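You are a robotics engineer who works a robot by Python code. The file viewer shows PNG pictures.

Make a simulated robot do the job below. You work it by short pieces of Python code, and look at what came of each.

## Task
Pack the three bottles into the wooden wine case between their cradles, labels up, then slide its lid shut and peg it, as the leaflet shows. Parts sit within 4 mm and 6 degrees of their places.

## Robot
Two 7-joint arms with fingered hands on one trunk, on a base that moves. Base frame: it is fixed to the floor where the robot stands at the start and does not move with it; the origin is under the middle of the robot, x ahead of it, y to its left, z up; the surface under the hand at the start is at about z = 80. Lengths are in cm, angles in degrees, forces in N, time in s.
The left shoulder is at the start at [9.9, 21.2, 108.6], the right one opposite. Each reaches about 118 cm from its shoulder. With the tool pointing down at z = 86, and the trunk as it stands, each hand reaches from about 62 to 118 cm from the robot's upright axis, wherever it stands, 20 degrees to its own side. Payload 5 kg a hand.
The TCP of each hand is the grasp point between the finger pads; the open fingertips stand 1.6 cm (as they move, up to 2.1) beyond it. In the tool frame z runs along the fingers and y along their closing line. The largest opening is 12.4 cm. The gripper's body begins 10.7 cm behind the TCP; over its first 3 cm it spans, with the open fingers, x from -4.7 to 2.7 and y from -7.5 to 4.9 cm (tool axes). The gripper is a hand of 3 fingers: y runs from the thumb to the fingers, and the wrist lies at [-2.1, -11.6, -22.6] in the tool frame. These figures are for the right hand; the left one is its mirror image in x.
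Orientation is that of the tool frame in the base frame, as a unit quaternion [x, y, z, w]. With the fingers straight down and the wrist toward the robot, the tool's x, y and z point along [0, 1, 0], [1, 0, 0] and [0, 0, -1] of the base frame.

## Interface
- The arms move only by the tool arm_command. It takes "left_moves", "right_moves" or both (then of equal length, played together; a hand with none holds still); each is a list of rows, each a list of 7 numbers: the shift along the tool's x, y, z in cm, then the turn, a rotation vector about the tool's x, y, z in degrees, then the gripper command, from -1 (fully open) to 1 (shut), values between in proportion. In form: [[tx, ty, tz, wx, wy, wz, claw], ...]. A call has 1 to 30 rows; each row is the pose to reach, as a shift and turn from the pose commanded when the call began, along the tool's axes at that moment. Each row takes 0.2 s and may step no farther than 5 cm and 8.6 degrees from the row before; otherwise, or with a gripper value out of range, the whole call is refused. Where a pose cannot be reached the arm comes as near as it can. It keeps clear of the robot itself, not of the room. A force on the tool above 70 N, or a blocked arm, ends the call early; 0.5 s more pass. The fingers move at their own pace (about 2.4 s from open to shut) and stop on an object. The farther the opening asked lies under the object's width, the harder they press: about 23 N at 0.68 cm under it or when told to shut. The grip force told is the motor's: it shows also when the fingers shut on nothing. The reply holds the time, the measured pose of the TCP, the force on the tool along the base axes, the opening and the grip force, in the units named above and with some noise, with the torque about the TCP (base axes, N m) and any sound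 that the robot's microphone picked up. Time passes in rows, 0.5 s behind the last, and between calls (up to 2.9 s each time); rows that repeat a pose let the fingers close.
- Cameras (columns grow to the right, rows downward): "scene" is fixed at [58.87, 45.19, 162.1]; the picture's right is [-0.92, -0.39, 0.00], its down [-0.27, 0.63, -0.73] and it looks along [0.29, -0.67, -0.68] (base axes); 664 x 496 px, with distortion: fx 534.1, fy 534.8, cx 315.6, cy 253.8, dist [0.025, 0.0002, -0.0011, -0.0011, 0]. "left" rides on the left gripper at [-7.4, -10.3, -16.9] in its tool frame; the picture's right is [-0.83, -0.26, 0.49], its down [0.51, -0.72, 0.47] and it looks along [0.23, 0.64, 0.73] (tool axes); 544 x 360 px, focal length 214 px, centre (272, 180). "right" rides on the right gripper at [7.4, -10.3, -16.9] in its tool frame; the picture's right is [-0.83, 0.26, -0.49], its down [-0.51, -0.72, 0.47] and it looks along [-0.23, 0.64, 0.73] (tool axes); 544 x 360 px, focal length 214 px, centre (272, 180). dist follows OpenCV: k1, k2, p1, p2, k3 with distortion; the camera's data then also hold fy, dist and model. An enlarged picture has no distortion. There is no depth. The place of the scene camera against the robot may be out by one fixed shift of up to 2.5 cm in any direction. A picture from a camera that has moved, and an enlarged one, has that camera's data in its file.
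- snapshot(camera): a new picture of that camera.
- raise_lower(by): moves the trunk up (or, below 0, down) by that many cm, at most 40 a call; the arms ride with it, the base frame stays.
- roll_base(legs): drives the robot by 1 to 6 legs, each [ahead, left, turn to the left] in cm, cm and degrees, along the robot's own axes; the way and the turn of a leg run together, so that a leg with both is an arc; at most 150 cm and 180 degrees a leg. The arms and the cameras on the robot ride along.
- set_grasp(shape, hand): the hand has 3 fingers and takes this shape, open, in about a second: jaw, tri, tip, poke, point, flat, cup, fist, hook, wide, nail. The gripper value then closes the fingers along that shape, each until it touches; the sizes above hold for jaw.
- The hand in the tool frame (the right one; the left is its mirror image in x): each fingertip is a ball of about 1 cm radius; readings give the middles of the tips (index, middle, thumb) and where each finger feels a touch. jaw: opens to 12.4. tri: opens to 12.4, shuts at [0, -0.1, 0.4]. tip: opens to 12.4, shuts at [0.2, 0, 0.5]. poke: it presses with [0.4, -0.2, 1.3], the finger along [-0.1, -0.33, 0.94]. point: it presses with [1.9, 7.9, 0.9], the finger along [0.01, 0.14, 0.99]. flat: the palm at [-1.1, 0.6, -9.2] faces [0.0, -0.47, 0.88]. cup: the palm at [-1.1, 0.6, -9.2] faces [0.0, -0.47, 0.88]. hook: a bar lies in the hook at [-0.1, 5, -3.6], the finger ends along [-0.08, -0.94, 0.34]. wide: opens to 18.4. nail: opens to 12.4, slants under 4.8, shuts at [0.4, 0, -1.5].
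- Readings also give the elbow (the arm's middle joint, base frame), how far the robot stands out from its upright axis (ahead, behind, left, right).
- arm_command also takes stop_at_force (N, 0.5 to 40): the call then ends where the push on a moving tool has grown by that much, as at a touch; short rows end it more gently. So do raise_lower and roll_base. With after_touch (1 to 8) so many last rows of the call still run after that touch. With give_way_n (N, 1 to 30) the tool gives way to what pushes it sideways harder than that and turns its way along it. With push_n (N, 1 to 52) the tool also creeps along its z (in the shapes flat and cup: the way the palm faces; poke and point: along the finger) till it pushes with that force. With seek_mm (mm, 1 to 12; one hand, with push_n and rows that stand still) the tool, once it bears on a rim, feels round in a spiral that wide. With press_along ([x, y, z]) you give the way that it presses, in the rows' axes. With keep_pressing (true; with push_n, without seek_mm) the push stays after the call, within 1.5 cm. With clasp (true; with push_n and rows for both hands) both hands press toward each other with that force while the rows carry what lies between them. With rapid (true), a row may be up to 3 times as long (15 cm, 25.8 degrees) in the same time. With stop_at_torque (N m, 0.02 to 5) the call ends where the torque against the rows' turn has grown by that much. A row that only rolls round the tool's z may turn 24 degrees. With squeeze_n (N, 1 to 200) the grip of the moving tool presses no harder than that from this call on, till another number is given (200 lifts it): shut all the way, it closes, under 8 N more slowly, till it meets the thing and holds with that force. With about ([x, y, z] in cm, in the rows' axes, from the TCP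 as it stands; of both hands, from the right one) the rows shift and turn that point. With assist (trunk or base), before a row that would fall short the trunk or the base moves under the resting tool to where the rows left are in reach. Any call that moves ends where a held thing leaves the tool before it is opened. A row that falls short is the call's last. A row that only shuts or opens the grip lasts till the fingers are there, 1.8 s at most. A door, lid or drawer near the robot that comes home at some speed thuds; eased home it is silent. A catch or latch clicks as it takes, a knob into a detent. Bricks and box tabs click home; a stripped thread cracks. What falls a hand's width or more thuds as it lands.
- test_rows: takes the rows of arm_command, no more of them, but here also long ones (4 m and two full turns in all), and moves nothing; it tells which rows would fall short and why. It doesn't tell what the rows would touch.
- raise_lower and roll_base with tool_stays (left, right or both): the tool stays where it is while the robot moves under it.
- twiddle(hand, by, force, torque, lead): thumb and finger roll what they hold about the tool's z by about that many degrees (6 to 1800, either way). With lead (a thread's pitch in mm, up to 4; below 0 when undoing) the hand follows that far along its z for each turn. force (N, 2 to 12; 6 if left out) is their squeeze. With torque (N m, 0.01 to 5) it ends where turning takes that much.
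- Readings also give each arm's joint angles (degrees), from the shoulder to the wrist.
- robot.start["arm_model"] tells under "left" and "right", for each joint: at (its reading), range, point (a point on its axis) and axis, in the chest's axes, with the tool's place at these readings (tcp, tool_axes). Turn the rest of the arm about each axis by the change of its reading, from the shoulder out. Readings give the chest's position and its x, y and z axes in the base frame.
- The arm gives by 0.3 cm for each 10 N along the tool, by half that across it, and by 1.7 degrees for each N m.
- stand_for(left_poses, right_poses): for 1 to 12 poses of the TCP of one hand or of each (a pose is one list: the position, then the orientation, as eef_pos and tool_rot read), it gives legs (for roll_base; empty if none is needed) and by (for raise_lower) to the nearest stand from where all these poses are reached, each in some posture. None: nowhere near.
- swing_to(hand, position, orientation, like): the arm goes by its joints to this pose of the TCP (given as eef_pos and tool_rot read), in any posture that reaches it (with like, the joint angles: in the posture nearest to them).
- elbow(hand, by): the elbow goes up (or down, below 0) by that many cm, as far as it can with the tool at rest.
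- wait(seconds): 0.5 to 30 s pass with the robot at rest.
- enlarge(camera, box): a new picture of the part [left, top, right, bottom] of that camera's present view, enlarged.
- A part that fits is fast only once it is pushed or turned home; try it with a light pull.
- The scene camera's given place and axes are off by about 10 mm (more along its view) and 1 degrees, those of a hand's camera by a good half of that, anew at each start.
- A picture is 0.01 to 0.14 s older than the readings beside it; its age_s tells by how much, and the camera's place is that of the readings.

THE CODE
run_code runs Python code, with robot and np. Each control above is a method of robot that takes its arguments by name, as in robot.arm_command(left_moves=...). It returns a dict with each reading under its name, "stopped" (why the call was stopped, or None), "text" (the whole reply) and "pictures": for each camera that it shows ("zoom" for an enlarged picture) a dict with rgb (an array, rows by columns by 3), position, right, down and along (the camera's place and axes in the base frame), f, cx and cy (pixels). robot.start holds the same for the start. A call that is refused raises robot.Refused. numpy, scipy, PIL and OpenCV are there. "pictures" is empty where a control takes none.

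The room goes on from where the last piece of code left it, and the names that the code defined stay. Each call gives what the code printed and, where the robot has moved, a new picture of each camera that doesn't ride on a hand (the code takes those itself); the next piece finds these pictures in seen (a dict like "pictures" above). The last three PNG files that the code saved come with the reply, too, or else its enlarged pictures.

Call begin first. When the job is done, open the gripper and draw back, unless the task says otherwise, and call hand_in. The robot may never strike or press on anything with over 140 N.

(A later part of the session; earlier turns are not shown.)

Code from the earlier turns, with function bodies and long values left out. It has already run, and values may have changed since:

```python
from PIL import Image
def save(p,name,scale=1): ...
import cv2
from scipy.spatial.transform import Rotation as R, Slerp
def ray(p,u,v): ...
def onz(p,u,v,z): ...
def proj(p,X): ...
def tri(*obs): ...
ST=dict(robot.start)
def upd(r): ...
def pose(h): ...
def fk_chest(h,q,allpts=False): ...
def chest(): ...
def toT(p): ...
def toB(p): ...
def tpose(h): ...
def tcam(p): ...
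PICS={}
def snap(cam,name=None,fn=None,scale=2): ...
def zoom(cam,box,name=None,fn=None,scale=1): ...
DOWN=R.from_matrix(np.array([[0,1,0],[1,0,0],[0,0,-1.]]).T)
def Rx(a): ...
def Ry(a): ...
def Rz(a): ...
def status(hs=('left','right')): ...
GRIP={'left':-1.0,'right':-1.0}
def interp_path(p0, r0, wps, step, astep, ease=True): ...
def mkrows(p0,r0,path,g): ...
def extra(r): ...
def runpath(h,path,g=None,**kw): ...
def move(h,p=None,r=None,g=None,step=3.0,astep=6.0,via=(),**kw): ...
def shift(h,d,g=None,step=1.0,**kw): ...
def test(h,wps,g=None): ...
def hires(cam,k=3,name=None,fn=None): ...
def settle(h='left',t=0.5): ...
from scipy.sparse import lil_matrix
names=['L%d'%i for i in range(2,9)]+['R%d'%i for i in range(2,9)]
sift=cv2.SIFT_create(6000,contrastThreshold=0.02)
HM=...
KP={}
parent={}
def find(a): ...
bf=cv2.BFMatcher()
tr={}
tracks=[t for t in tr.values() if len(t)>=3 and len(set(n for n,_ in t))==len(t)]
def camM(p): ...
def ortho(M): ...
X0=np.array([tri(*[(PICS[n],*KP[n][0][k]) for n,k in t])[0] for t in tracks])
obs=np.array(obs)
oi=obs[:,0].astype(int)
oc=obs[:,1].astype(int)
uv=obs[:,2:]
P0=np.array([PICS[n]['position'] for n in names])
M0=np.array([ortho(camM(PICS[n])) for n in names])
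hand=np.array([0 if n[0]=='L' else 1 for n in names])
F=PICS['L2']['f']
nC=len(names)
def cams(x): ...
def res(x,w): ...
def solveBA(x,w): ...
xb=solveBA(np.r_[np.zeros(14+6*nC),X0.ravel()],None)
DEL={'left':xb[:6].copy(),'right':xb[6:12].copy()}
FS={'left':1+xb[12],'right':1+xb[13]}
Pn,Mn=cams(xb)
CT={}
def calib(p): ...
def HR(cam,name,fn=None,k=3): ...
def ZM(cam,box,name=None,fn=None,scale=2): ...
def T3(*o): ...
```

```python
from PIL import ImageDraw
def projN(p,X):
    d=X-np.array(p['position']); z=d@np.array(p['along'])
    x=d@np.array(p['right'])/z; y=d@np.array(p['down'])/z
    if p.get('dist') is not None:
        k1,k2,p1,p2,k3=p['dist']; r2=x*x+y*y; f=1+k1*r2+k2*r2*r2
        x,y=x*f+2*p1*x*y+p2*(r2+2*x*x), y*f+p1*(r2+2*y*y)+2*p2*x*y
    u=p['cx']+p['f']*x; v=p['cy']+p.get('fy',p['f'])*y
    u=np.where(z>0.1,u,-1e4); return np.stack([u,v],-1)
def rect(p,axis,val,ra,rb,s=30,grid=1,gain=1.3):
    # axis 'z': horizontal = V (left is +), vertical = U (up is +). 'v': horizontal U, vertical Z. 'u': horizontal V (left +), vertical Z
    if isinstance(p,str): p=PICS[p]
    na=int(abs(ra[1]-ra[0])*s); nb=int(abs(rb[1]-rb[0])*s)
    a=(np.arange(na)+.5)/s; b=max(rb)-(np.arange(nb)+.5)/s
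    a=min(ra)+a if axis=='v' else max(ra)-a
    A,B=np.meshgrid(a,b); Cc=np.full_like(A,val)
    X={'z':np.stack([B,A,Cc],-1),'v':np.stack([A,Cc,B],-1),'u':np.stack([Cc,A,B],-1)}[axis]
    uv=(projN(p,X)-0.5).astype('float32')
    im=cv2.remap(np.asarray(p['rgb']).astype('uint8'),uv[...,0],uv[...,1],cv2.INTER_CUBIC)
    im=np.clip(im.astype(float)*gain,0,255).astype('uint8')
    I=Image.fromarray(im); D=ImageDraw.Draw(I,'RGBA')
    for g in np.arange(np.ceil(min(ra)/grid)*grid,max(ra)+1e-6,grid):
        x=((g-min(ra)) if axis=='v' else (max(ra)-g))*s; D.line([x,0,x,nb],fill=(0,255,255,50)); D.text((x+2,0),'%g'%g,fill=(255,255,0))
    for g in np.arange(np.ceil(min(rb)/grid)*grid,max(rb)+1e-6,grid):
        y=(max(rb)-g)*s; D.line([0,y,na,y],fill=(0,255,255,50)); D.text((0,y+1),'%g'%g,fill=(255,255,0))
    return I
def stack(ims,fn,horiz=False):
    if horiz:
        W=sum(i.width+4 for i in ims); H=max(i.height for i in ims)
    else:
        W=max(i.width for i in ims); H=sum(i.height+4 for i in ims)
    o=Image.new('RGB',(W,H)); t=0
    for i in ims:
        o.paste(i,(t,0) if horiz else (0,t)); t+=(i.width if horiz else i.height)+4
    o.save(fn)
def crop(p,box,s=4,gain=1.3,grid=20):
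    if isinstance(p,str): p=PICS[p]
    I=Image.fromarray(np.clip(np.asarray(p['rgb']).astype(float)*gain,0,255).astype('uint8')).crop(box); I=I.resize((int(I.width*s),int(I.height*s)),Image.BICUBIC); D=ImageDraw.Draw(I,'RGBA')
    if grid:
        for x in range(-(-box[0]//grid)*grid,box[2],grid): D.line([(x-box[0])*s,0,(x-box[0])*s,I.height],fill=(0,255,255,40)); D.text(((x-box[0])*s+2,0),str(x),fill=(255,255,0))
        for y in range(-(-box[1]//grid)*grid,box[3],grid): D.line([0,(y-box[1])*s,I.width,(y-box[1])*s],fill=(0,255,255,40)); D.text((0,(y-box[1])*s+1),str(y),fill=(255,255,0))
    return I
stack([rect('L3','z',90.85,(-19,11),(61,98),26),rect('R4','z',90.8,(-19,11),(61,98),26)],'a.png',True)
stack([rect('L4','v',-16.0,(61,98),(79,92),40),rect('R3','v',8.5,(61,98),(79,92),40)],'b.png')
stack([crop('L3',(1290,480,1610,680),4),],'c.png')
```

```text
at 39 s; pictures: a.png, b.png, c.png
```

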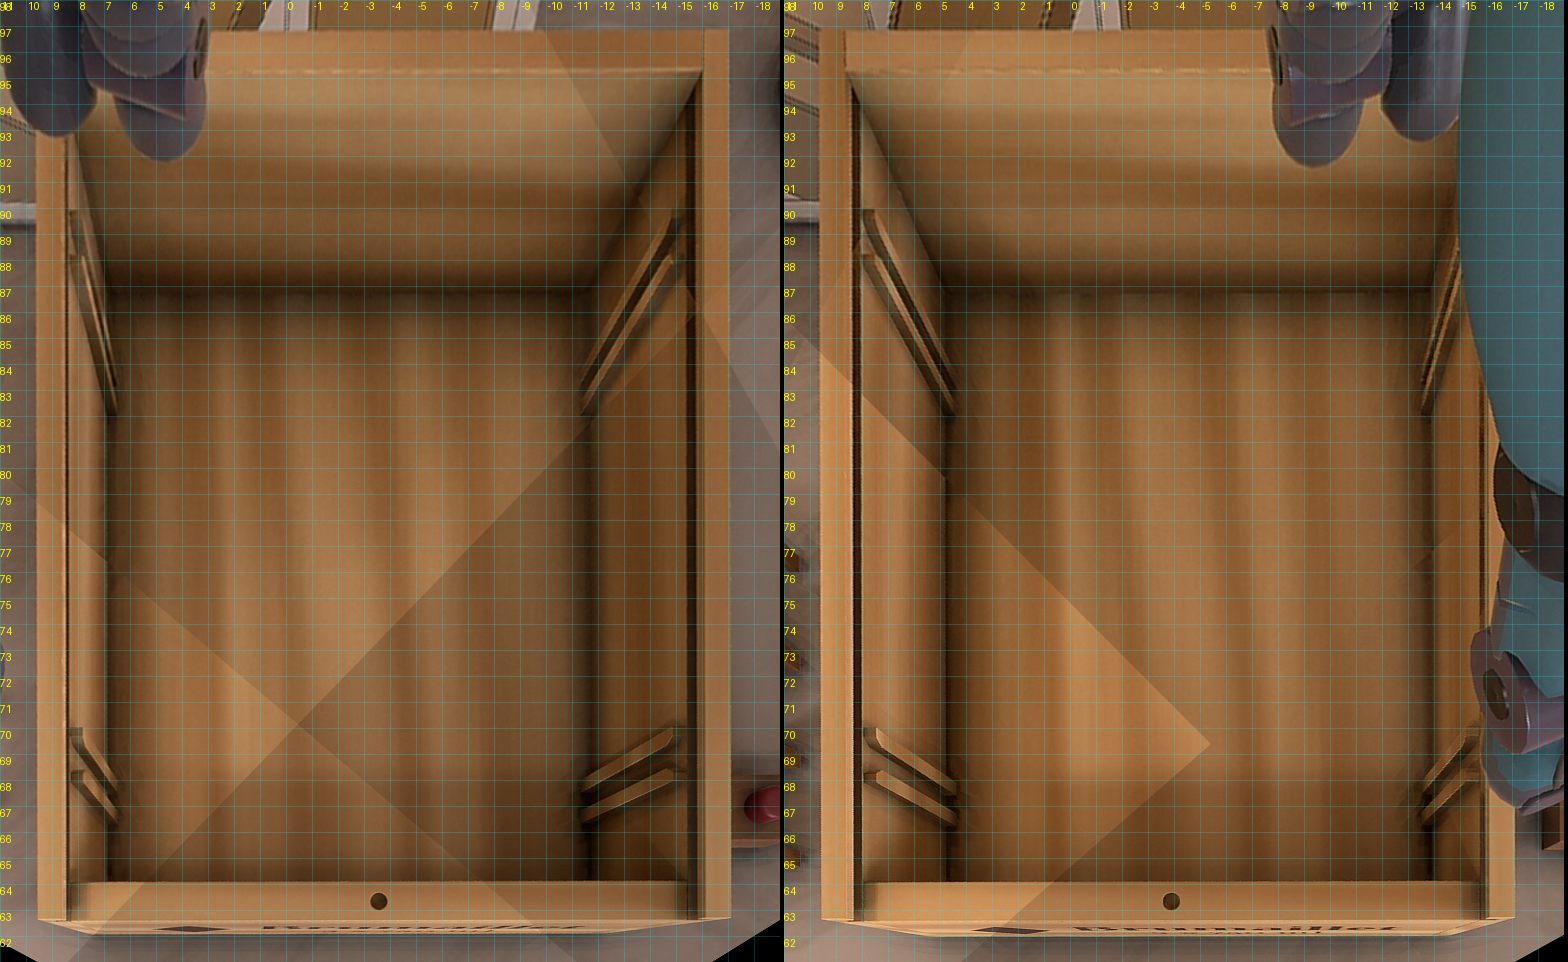

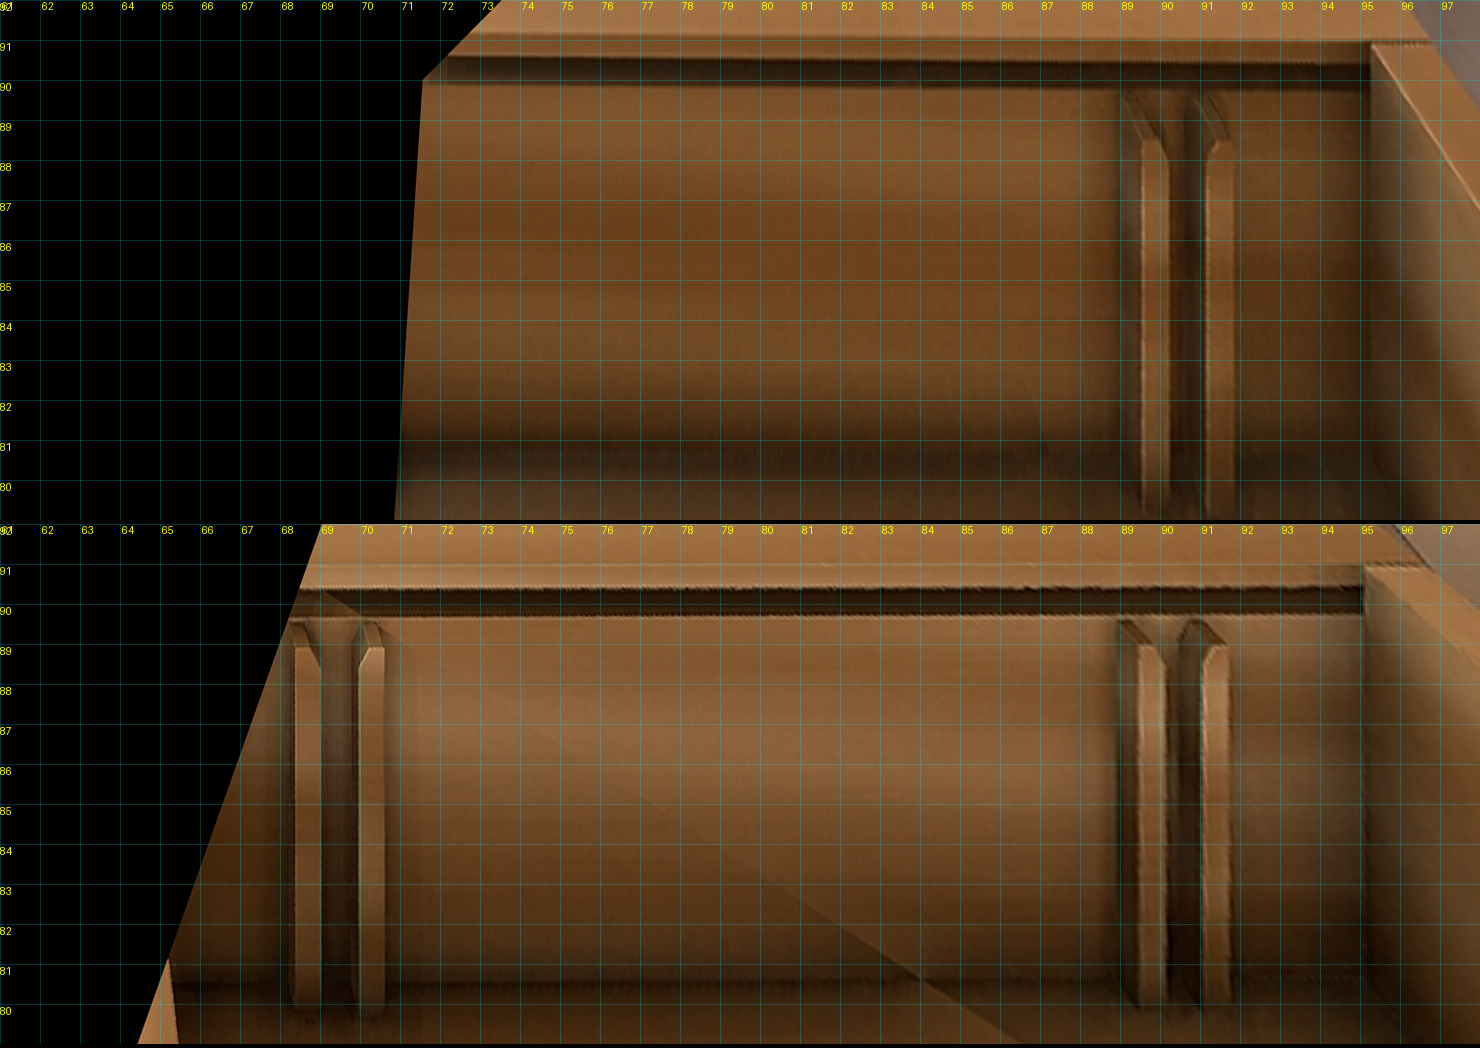

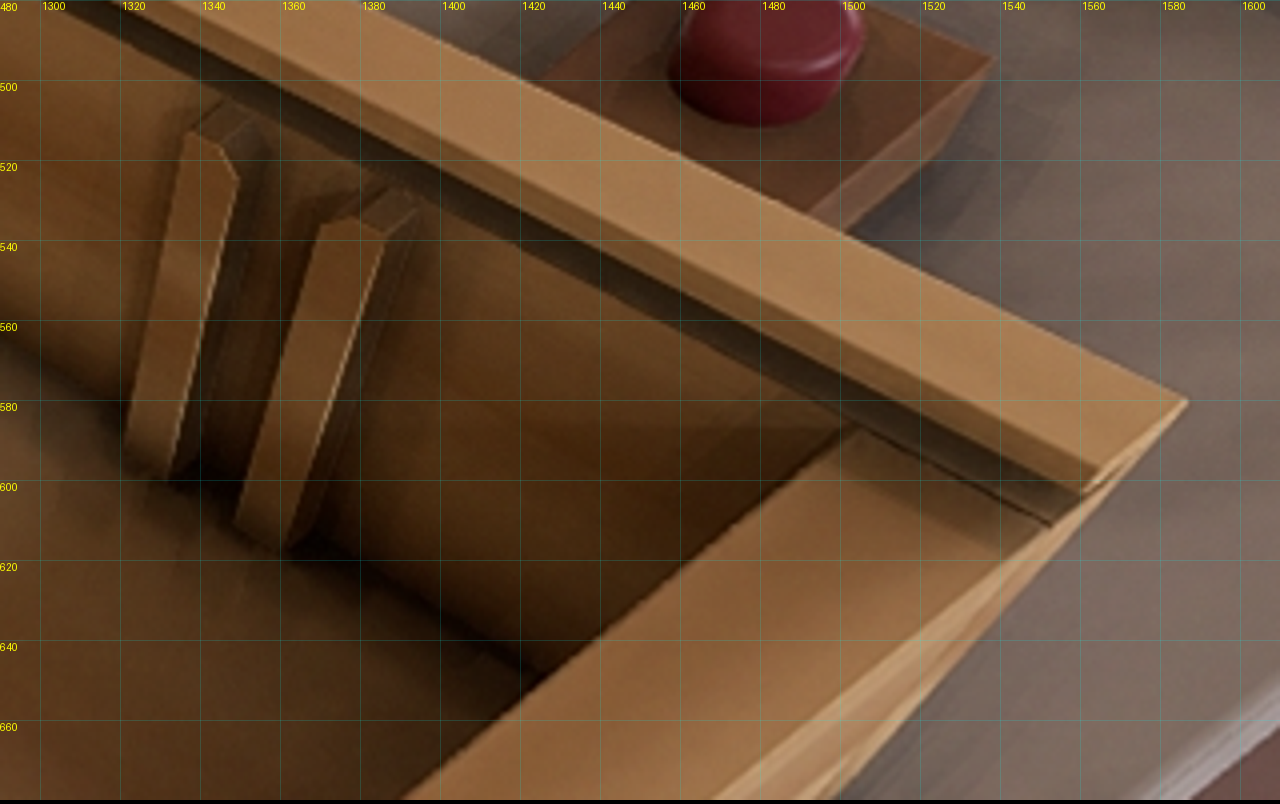

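```python
ims=[]
for n,v,rg in(('L3',-15.5,(67,72)),('R4',8.0,(67,72)),('R3',8.0,(67,72)),('L3',-15.5,(88,93)),('L4',-15.5,(88,93)),('R4',8.0,(88,93)),('R3',8.0,(88,93))):
    ims.append(rect(n,'v',v,rg,(80,91),45,gain=1.8))
stack(ims,'a.png',True)
for n,pts in dict(
  c1=[[('L7',898,1003),('L2',651,1057)],[('L7',1399,824),('L2',1012,912)]],
  c4=[[('L7',817,718),('L8',943,655)],[('L7',1193,577),('L8',1471,711),('L2',911,675)]],
  c3=[[('L7',1246,645),('L8',1487,831)],[('L7',839,796),('L8',928,731)]],
  c2=[[('L7',1313,726),('L8',1507,971)]]).items():
    for o in pts: print(n,T3(*o))
stack([rect('L7','z',84.9,(14,42),(62,85),28),rect('L8','z',84.9,(14,42),(62,85),28)],'b.png',True)
```

```text
c1 (array([66.82, 40.47, 84.83]), [0.0, 0.0])
c1 (array([66.85, 15.72, 84.42]), [0.01, 0.01])
c4 (array([81.8 , 40.5 , 84.79]), [0.05, 0.05])
c4 (array([81.91, 15.94, 84.61]), [0.1, 0.14, 0.07])
c3 (array([76.95, 16.06, 84.69]), [0.05, 0.05])
c3 (array([76.88, 40.53, 84.71]), [0.06, 0.06])
c2 (array([71.97, 16.  , 84.56]), [0.06, 0.06])
at 39 s; pictures: a.png, b.png
```

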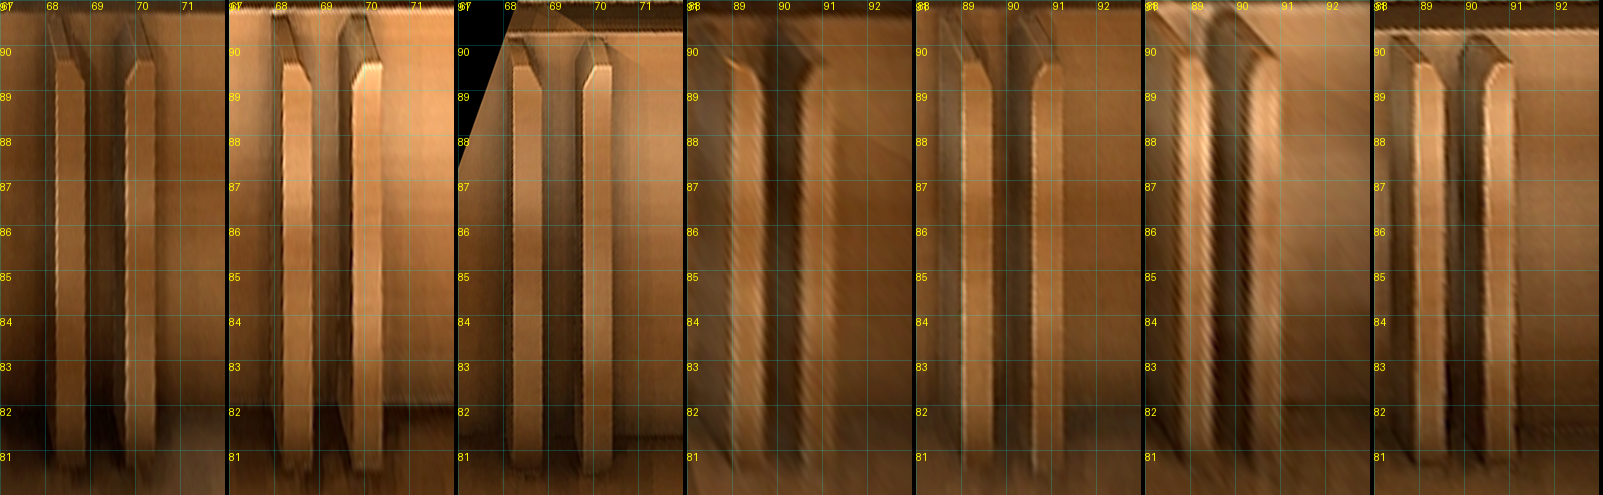

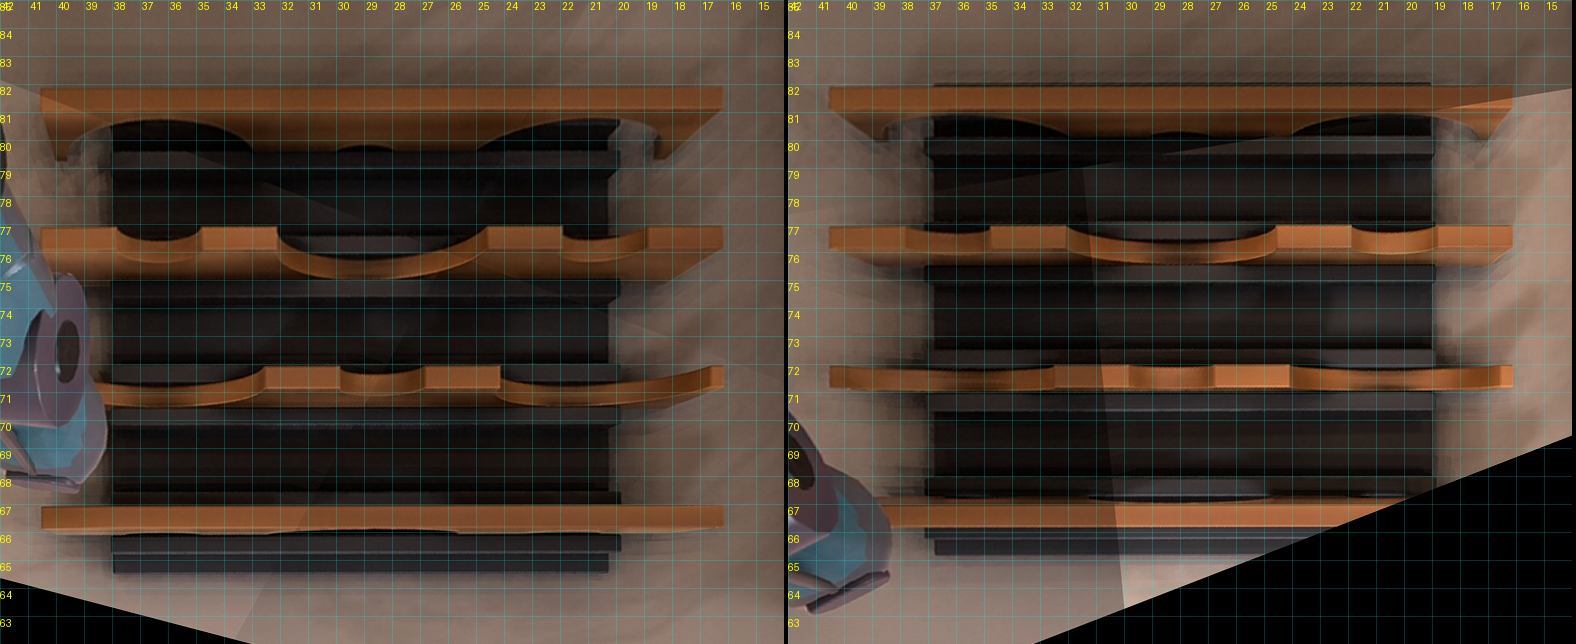

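```python
stack([rect('L7','u',81.15,(15,42),(79.5,86),45,gain=1.8),rect('L7','u',76.15,(15,42),(79.5,86),45,gain=1.8),rect('L6','u',71.15,(15,42),(79.5,86),45,gain=1.8)],'a.png')
def rectb(n,c,s=28,zr=(79,111),gain=2.0):
    p=PICS[n] if isinstance(n,str) else n; d=np.array([c[0],c[1],0])-p['position']*[1,1,0]; d/=np.linalg.norm(d); e=np.array([d[1],-d[0],0])
    a=(np.arange(int(12*s))+.5)/s-6; b=zr[1]-(np.arange(int((zr[1]-zr[0])*s))+.5)/s; A,B=np.meshgrid(a,b)
    X=np.array([c[0],c[1],0])+A[...,None]*e+B[...,None]*np.array([0,0,1]); uv=(projN(p,X)-.5).astype('float32')
    I=Image.fromarray(np.clip(cv2.remap(p['rgb'],uv[...,0],uv[...,1],cv2.INTER_CUBIC)*gain,0,255).astype('uint8')); D=ImageDraw.Draw(I,'RGBA')
    for g in range(-6,7): D.line([(g+6)*s,0,(g+6)*s,I.height],fill=(0,255,255,120 if g==0 else 50))
    for g in range(zr[0],zr[1]): D.line([0,(zr[1]-g)*s,I.width,(zr[1]-g)*s],fill=(0,255,255,50)); D.text((0,(zr[1]-g)*s),str(g),fill=(255,255,0))
    return I
stack([rectb('R7',(107.8,-29.17)),rectb('R7',(111.14,-45.95)),rectb('L3',(107.8,-29.17)),rectb('L7',(116.56,39.2))],'b.png',True)
stack([rect('R8','z',81.9,(-57,-19),(59,99),22),rect('L4','u',96,(-40,-25),(79,84),40,gain=1.8)],'c.png',True)
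```

```text
at 39 s; pictures: a.png, b.png, c.png
```

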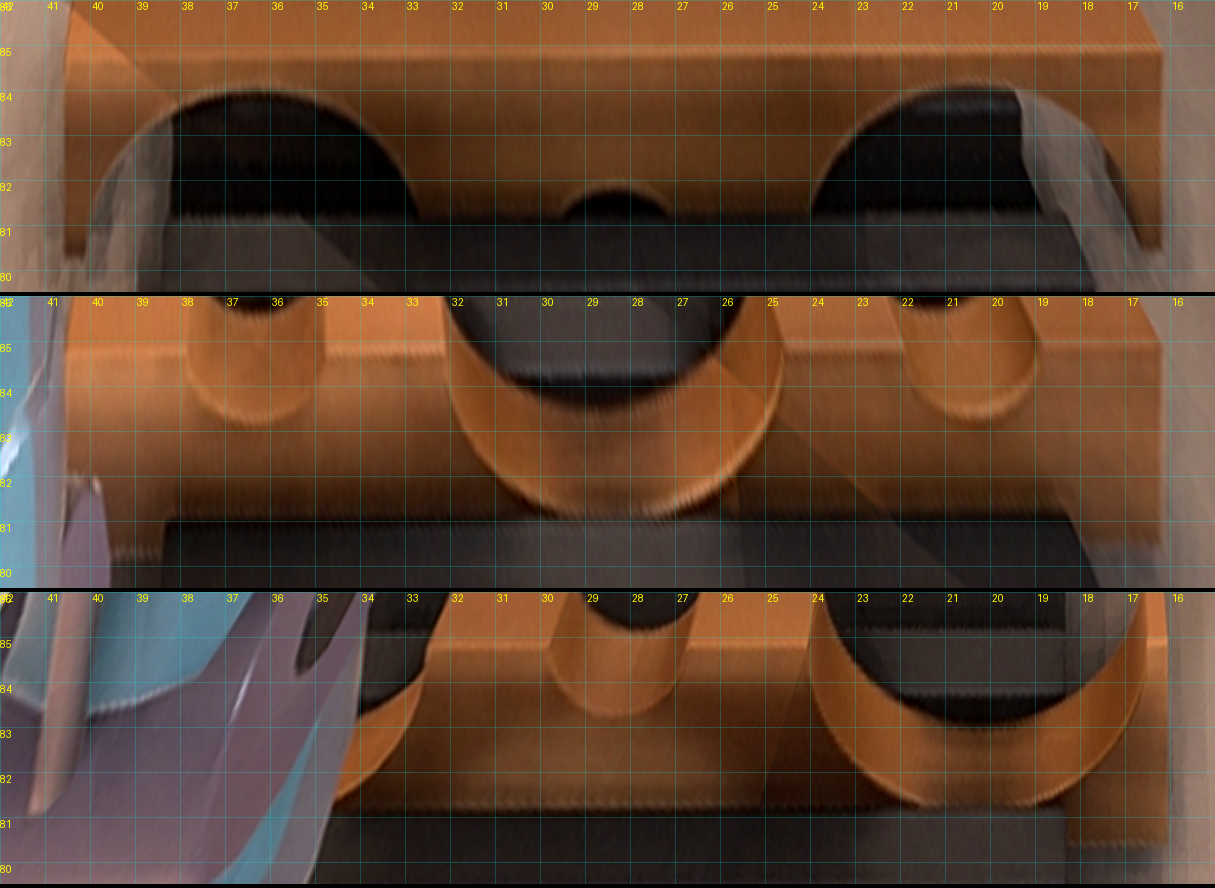

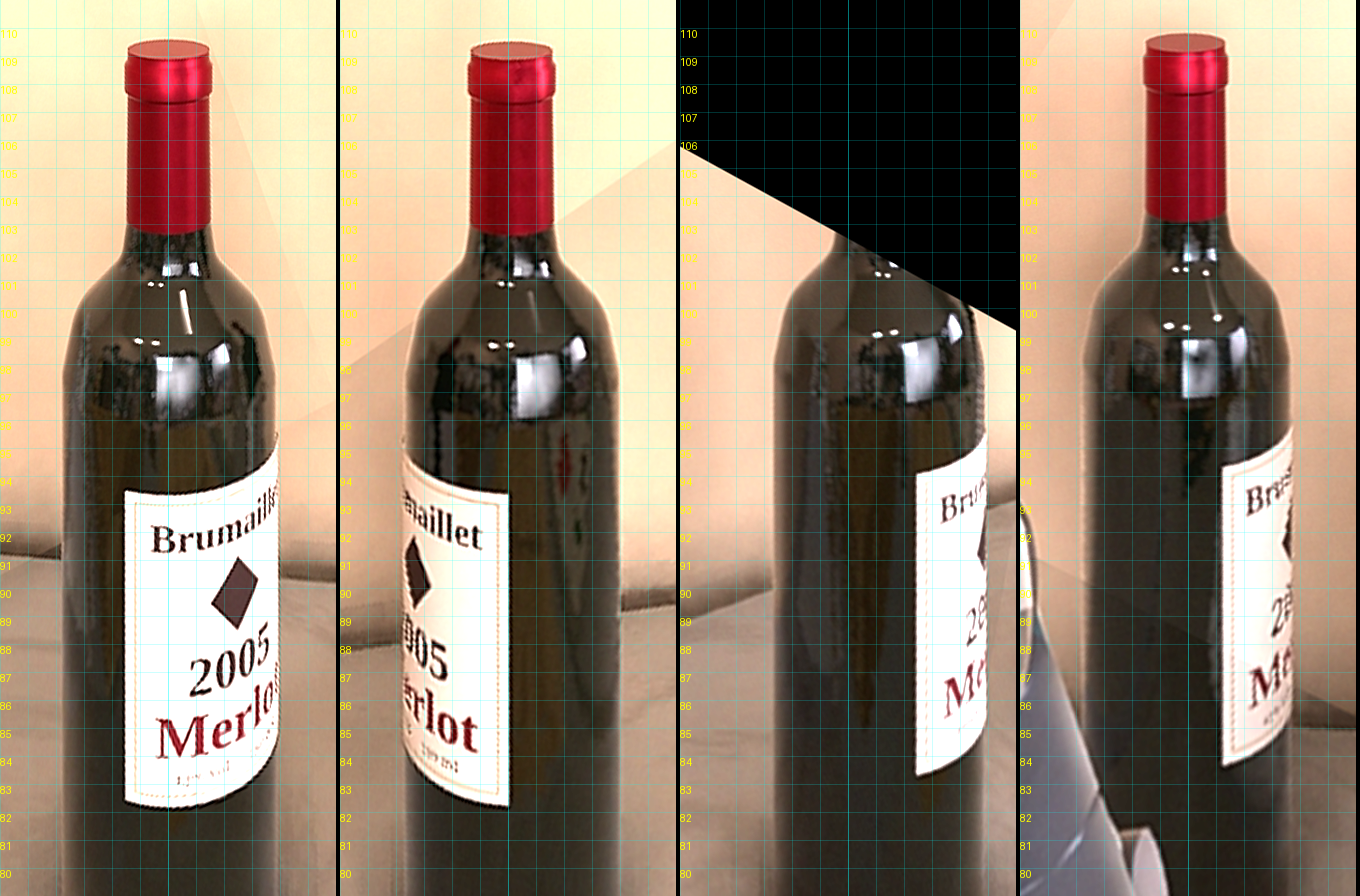

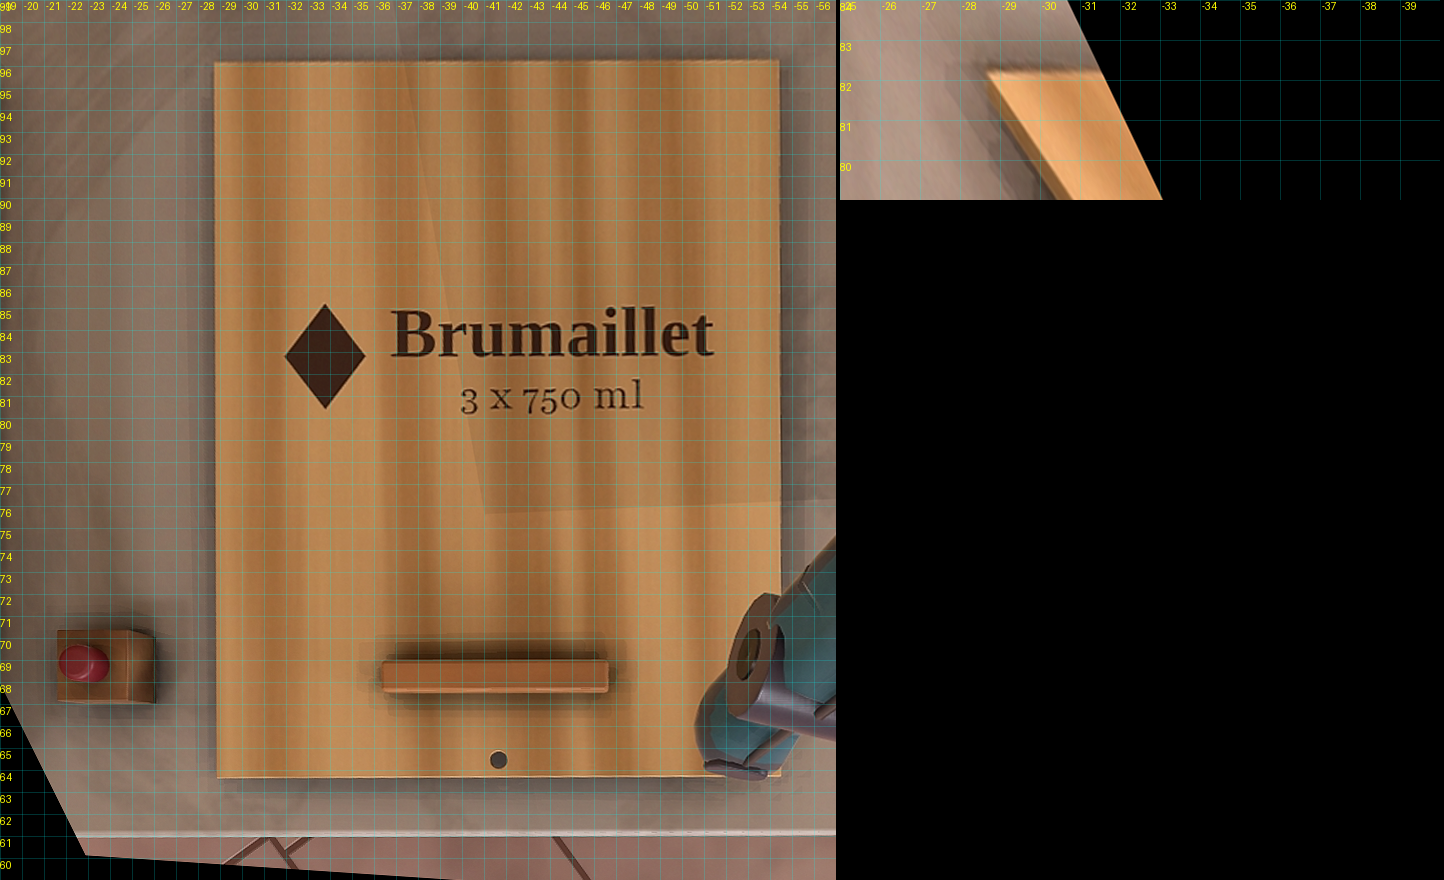

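```python
def frame(x=None,y=None,z=None):
    n=lambda v:np.array(v,float)/np.linalg.norm(v)
    if x is not None and z is not None: x=n(x); z=n(np.array(z)-x*(x@np.array(z,float))); y=np.cross(z,x)
    elif x is not None: x=n(x); y=n(np.array(y)-x*(x@np.array(y,float))); z=np.cross(x,y)
    else: z=n(z); y=n(np.array(y)-z*(z@np.array(y,float))); x=np.cross(y,z)
    return R.from_matrix(np.array([x,y,z]).T)
def grip(h,g,n=2,**kw):
    GRIP[h]=g
    r=upd(robot.arm_command(**{h+'_moves':[[0,0,0,0,0,0,float(g)]]*n},**kw)); extra(r)
    print(h,'opening',ST[h+'_opening'],'grip',ST[h+'_grip_force'],'tips',ST[h+'_fingertips'],r['stopped'] or ''); return r
def gval(w): return float(np.clip(1-2*w/12.4,-1,1))
P=np.array([74,-35,106.]); rr=frame(x=PICS['S0']['position']-(P+[0,0,6]),z=[0,0,-1])
move('right',P,rr); settle(); status('right')
def handview(h,cam,s=28):
    tp,tr_=tpose(h); c=proj(PICS['S0'],tp+tr_.apply([0,-2,-9])); z=zoom('scene',[c[0]-80,c[1]-60,c[0]+80,c[1]+60])
    q=dict(z); M=frame(x=[0,-1,0],y=[1,0,0])
    # picture plane: U:=tool y, Z:=-tool z
    A=R.from_matrix(np.array([[0,1,0],[1,0,0],[0,0,-1.]]))
    q['position']=A.apply(tr_.inv().apply(z['position']-tp))
    for k in('right','down','along'): q[k]=A.apply(tr_.inv().apply(z[k]))
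    return q
HV=[]
for w in(7.4,2.9,0.8):
    grip('right',gval(w),3); HV.append(handview('right','scene'))
stack([rect(q,'v',0,(-12,10),(-4,20),24,gain=1.5) for q in HV],'a.png',True)
```

```text
>> right joints allow a turn about the tool's z of: [160.0, -120.0]
right p [ 74.17 -35.02 105.78] rv/DOWN [25.32  3.99 19.36] F [-0.28  0.43  0.1 ] T [ 0.03  0.04 -0.01] open 12.38 grip 0.1
    q [-13.3, 110.3, 58.4, 97.8, 124.4, -55.6, 8.1] elbow [ 25.68 -65.1  120.11]
  >> left_mean force: [0.03, 0.07, -0.09] | right_mean force: [0.12, -0.06, 0.36] | right joints allow a turn about the tool's z of: [160.0, -120.0]
right opening 7.33 grip 0.0 tips [[0.81, 4.57, 0.49], [-1.56, 4.58, 0.47], [-0.04, -4.72, 0.41]] 
  >> left_mean force: [0.0, 0.26, -0.01] | right_mean force: [-0.09, 0.13, 0.08] | right joints allow a turn about the tool's z of: [160.0, -120.0]
right opening 2.7 grip 0.0 tips [[0.75, 2.48, 0.46], [-1.48, 2.45, 0.53], [0.0, -2.53, 0.4]] 
  >> left_mean force: [-0.29, 0.1, -0.12] | right_mean force: [-0.12, -0.37, -0.14] | right joints allow a turn about the tool's z of: [160.0, -120.0]
right opening 0.92 grip 0.0 tips [[0.87, 1.13, 0.33], [-1.56, 1.33, 0.41], [0.07, -1.16, 0.23]]
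at 47 s; pictures: scene, a.png
```

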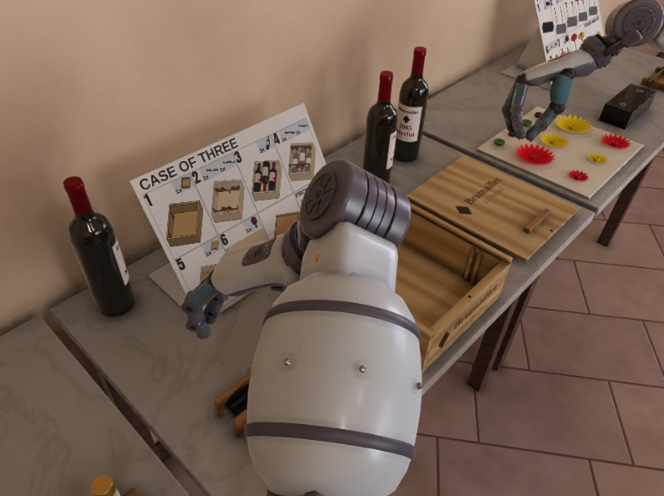

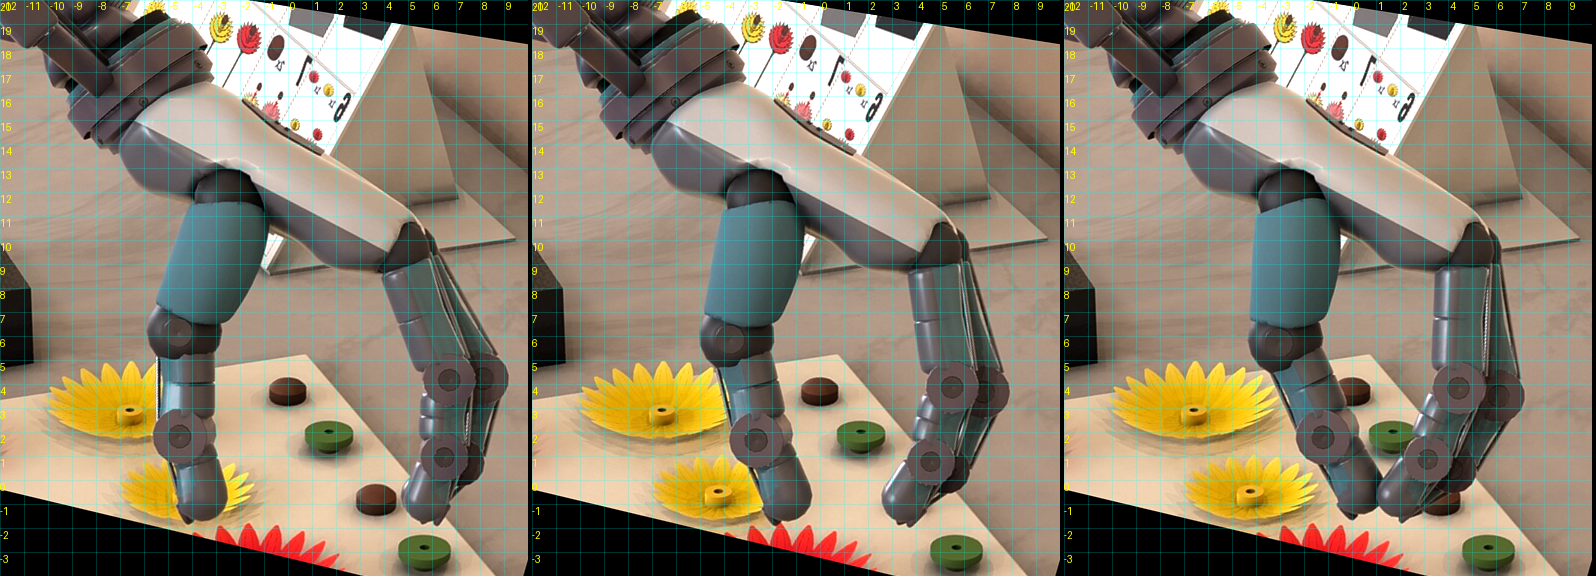

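```python
move('right',[66,-34,104],DOWN,g=-1)
def fine(h,p,r=None,n=3,tol=0.06,atol=0.15,**kw):
    p=np.array(p,float)
    for i in range(n):
        p0,r0=tpose(h); rr=r0 if r is None else r
        if np.linalg.norm(p0-p)<tol and np.degrees((r0*rr.inv()).magnitude())<atol: break
        res=runpath(h,interp_path(p0,r0,[(p,rr)],1.0,4)+[(p,rr)],**kw)
        if res['stopped']: break
_extra=extra
def extra(r):
    keys=set(robot.start.keys())
    ls=[l for l in r['text'].split('\n') if l.split(':')[0] not in keys and 'joints allow' not in l]
    if ls: print('  >>',' | '.join(ls))
test('left',[([76.45,33.35,92],DOWN),([76.45,33.35,83.95],DOWN),([76.45,33.35,97],DOWN),([90,1.25,97],DOWN),([90,1.25,89],DOWN),([90,1.25,84.2],Ry(-25)*DOWN),([90,1.25,97],DOWN),([69.3,-1.3,97],DOWN),([69.3,-1.3,84.2],Ry(8)*DOWN)])
move('left',[76.45,33.35,88],DOWN,g=gval(2.2)); fine('left',[76.45,33.35,88],DOWN); status('left'); print(ST['left_fingertips'])
HR('left','L9','a.png')
zoom('scene',[200,270,360,440],fn='b.png',scale=1.5)
```

```text
>> right joints allow a turn about the tool's z of: [130.0, -210.0]
every row is in reach
left fingertips at the last pose, as now bent (base frame): [[70.2, -30.2, 82.8], [71.1, -27.9, 82.7], [57.4, -24.3, 85.0]]
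left p [76.55 33.35 88.06] rv/DOWN [ 0.25 -0.03  0.25] F [0.06 0.13 0.8 ] T [0.   0.   0.04] open 2.3 grip 0.0
    q [110.7, 66.9, -69.6, 113.0, 60.2, -72.2, 47.5] elbow [ 31.65  63.68 104.45]
[[-0.83, 2.07, 0.52], [1.48, 2.08, 0.47], [-0.05, -2.26, 0.29]]
at 53 s; pictures: scene, a.png, b.png
```

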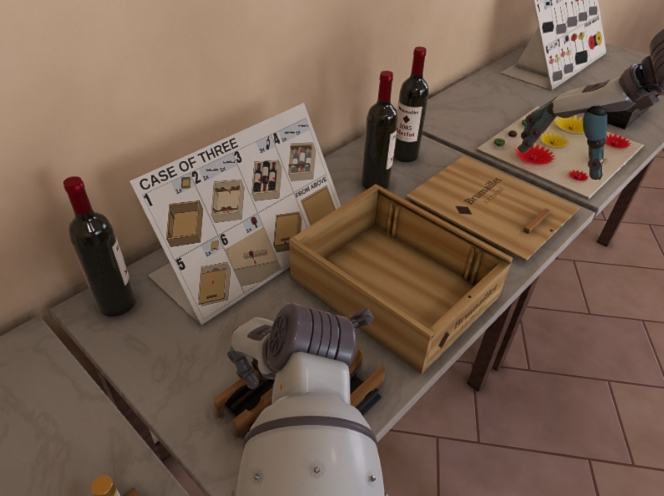

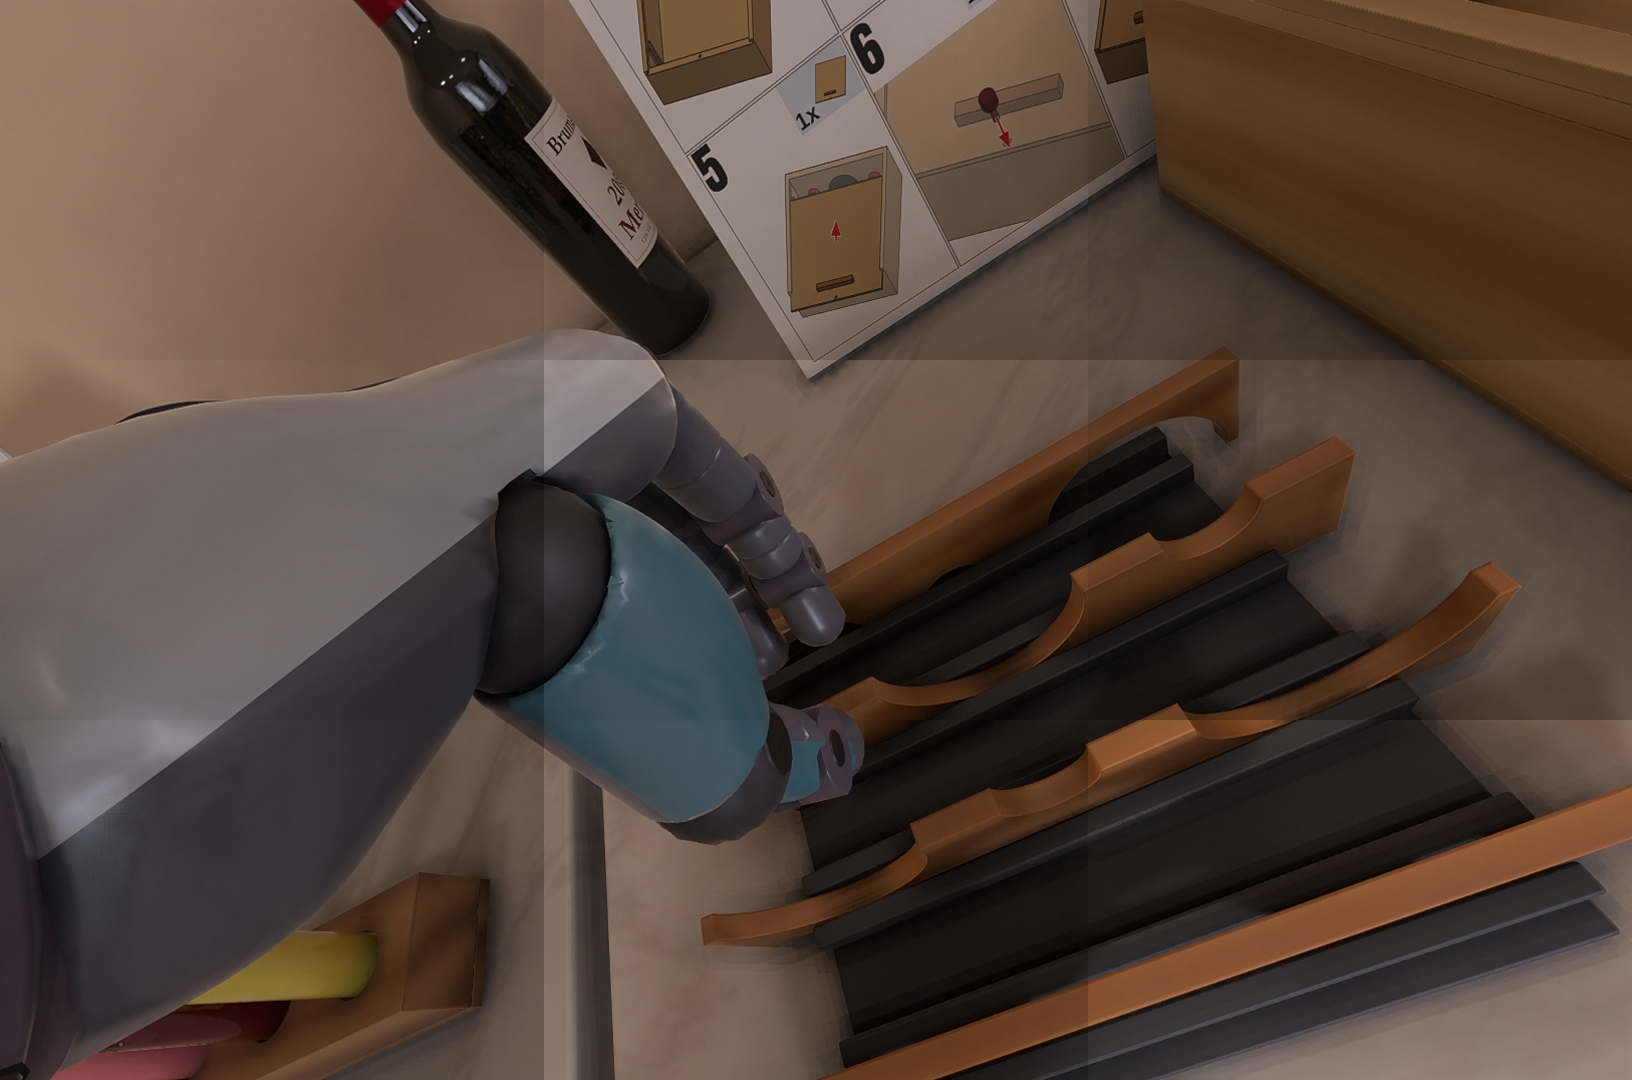

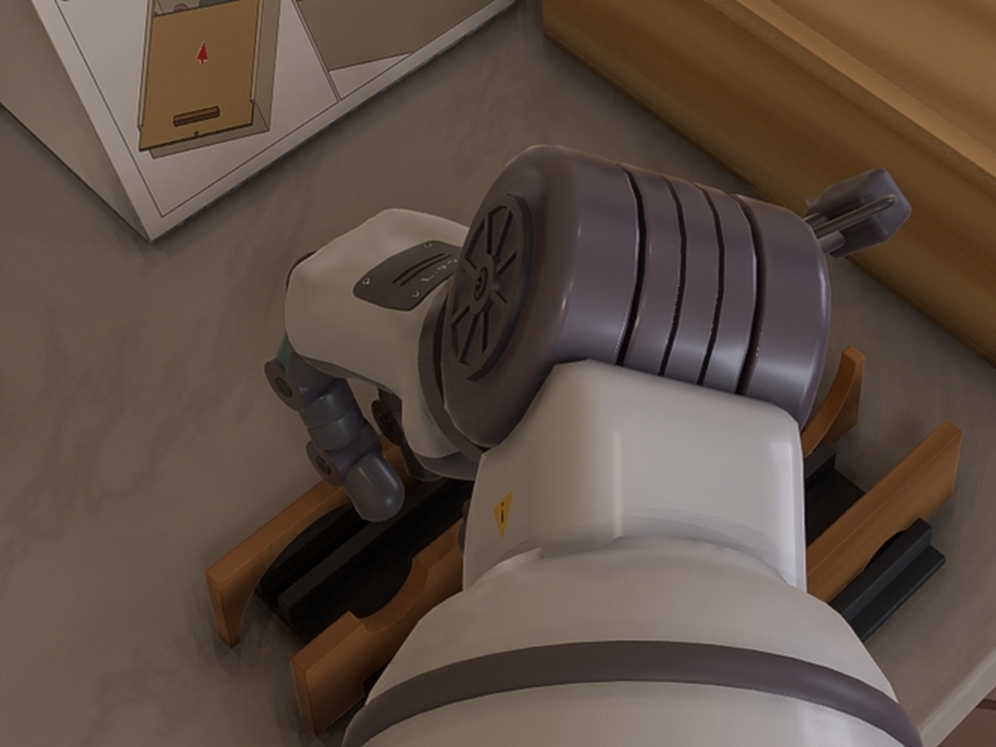

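```python
def overlay(p,polys,col=(0,255,0),I=None):
    if isinstance(p,str): p=PICS[p]
    I=I or Image.fromarray(p['rgb']); D=ImageDraw.Draw(I)
    for pl in polys:
        uv=projN(p,np.array(pl,float))-0.5
        D.line([tuple(q) for q in uv],fill=col,width=1)
    return I
def tipsW(h):
    tp,tr_=tpose(h); return tp+tr_.apply(np.array(ST[h+'_fingertips'],float))
def ball(p,c,r=1.0):
    d=c-p['position']; d/=np.linalg.norm(d); a=np.cross(d,[0.1,0.2,1]); a/=np.linalg.norm(a); b=np.cross(d,a)
    return [c+r*(a*np.cos(t)+b*np.sin(t)) for t in np.linspace(0,2*np.pi,40)]
def onZ(n,u,v,z): return onz(PICS[n] if isinstance(n,str) else n,u,v,z).round(2)
print(onZ('L9',1336,436,84.85),onZ('L9',1355,453,84.85),onZ('L9',871,677,84.85),onZ('L9',1071,574,84.85),onZ('L9',1082,592,84.85))
I=overlay('L9',[ball(PICS['L9'],c) for c in tipsW('left')]); I.crop((700,560,940,840)).resize((720,840)).save('a.png')
grip('left',gval(1.7),3)
r=move('left',[76.5,33.35,83.97],DOWN,step=0.5,stop_at_force=3); status('left')
ZM('left',[200,140,380,260],'z',fn='b.png')
```

```text
[77.   16.28 84.85] [76.25 16.31 84.85] [77.   32.2  84.85] [76.98 24.65 84.85] [76.24 24.68 84.85]
  >> left_mean force: [-0.19, 0.13, 0.26] | right_mean force: [0.09, 0.03, -0.05]
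left opening 1.77 grip 0.0 tips [[-0.84, 1.62, 0.35], [1.49, 1.84, 0.45], [-0.01, -1.68, 0.32]] 
left p [76.46 33.42 83.98] rv/DOWN [-0.31  0.35  0.25] F [-0.3  -0.87 -0.1 ] T [0.01 0.02 0.03] open 1.68 grip 0.1
    q [107.1, 66.9, -70.3, 112.7, 57.6, -69.1, 48.5] elbow [ 31.14  63.55 103.2 ]
at 57 s; pictures: scene, a.png, b.png
```

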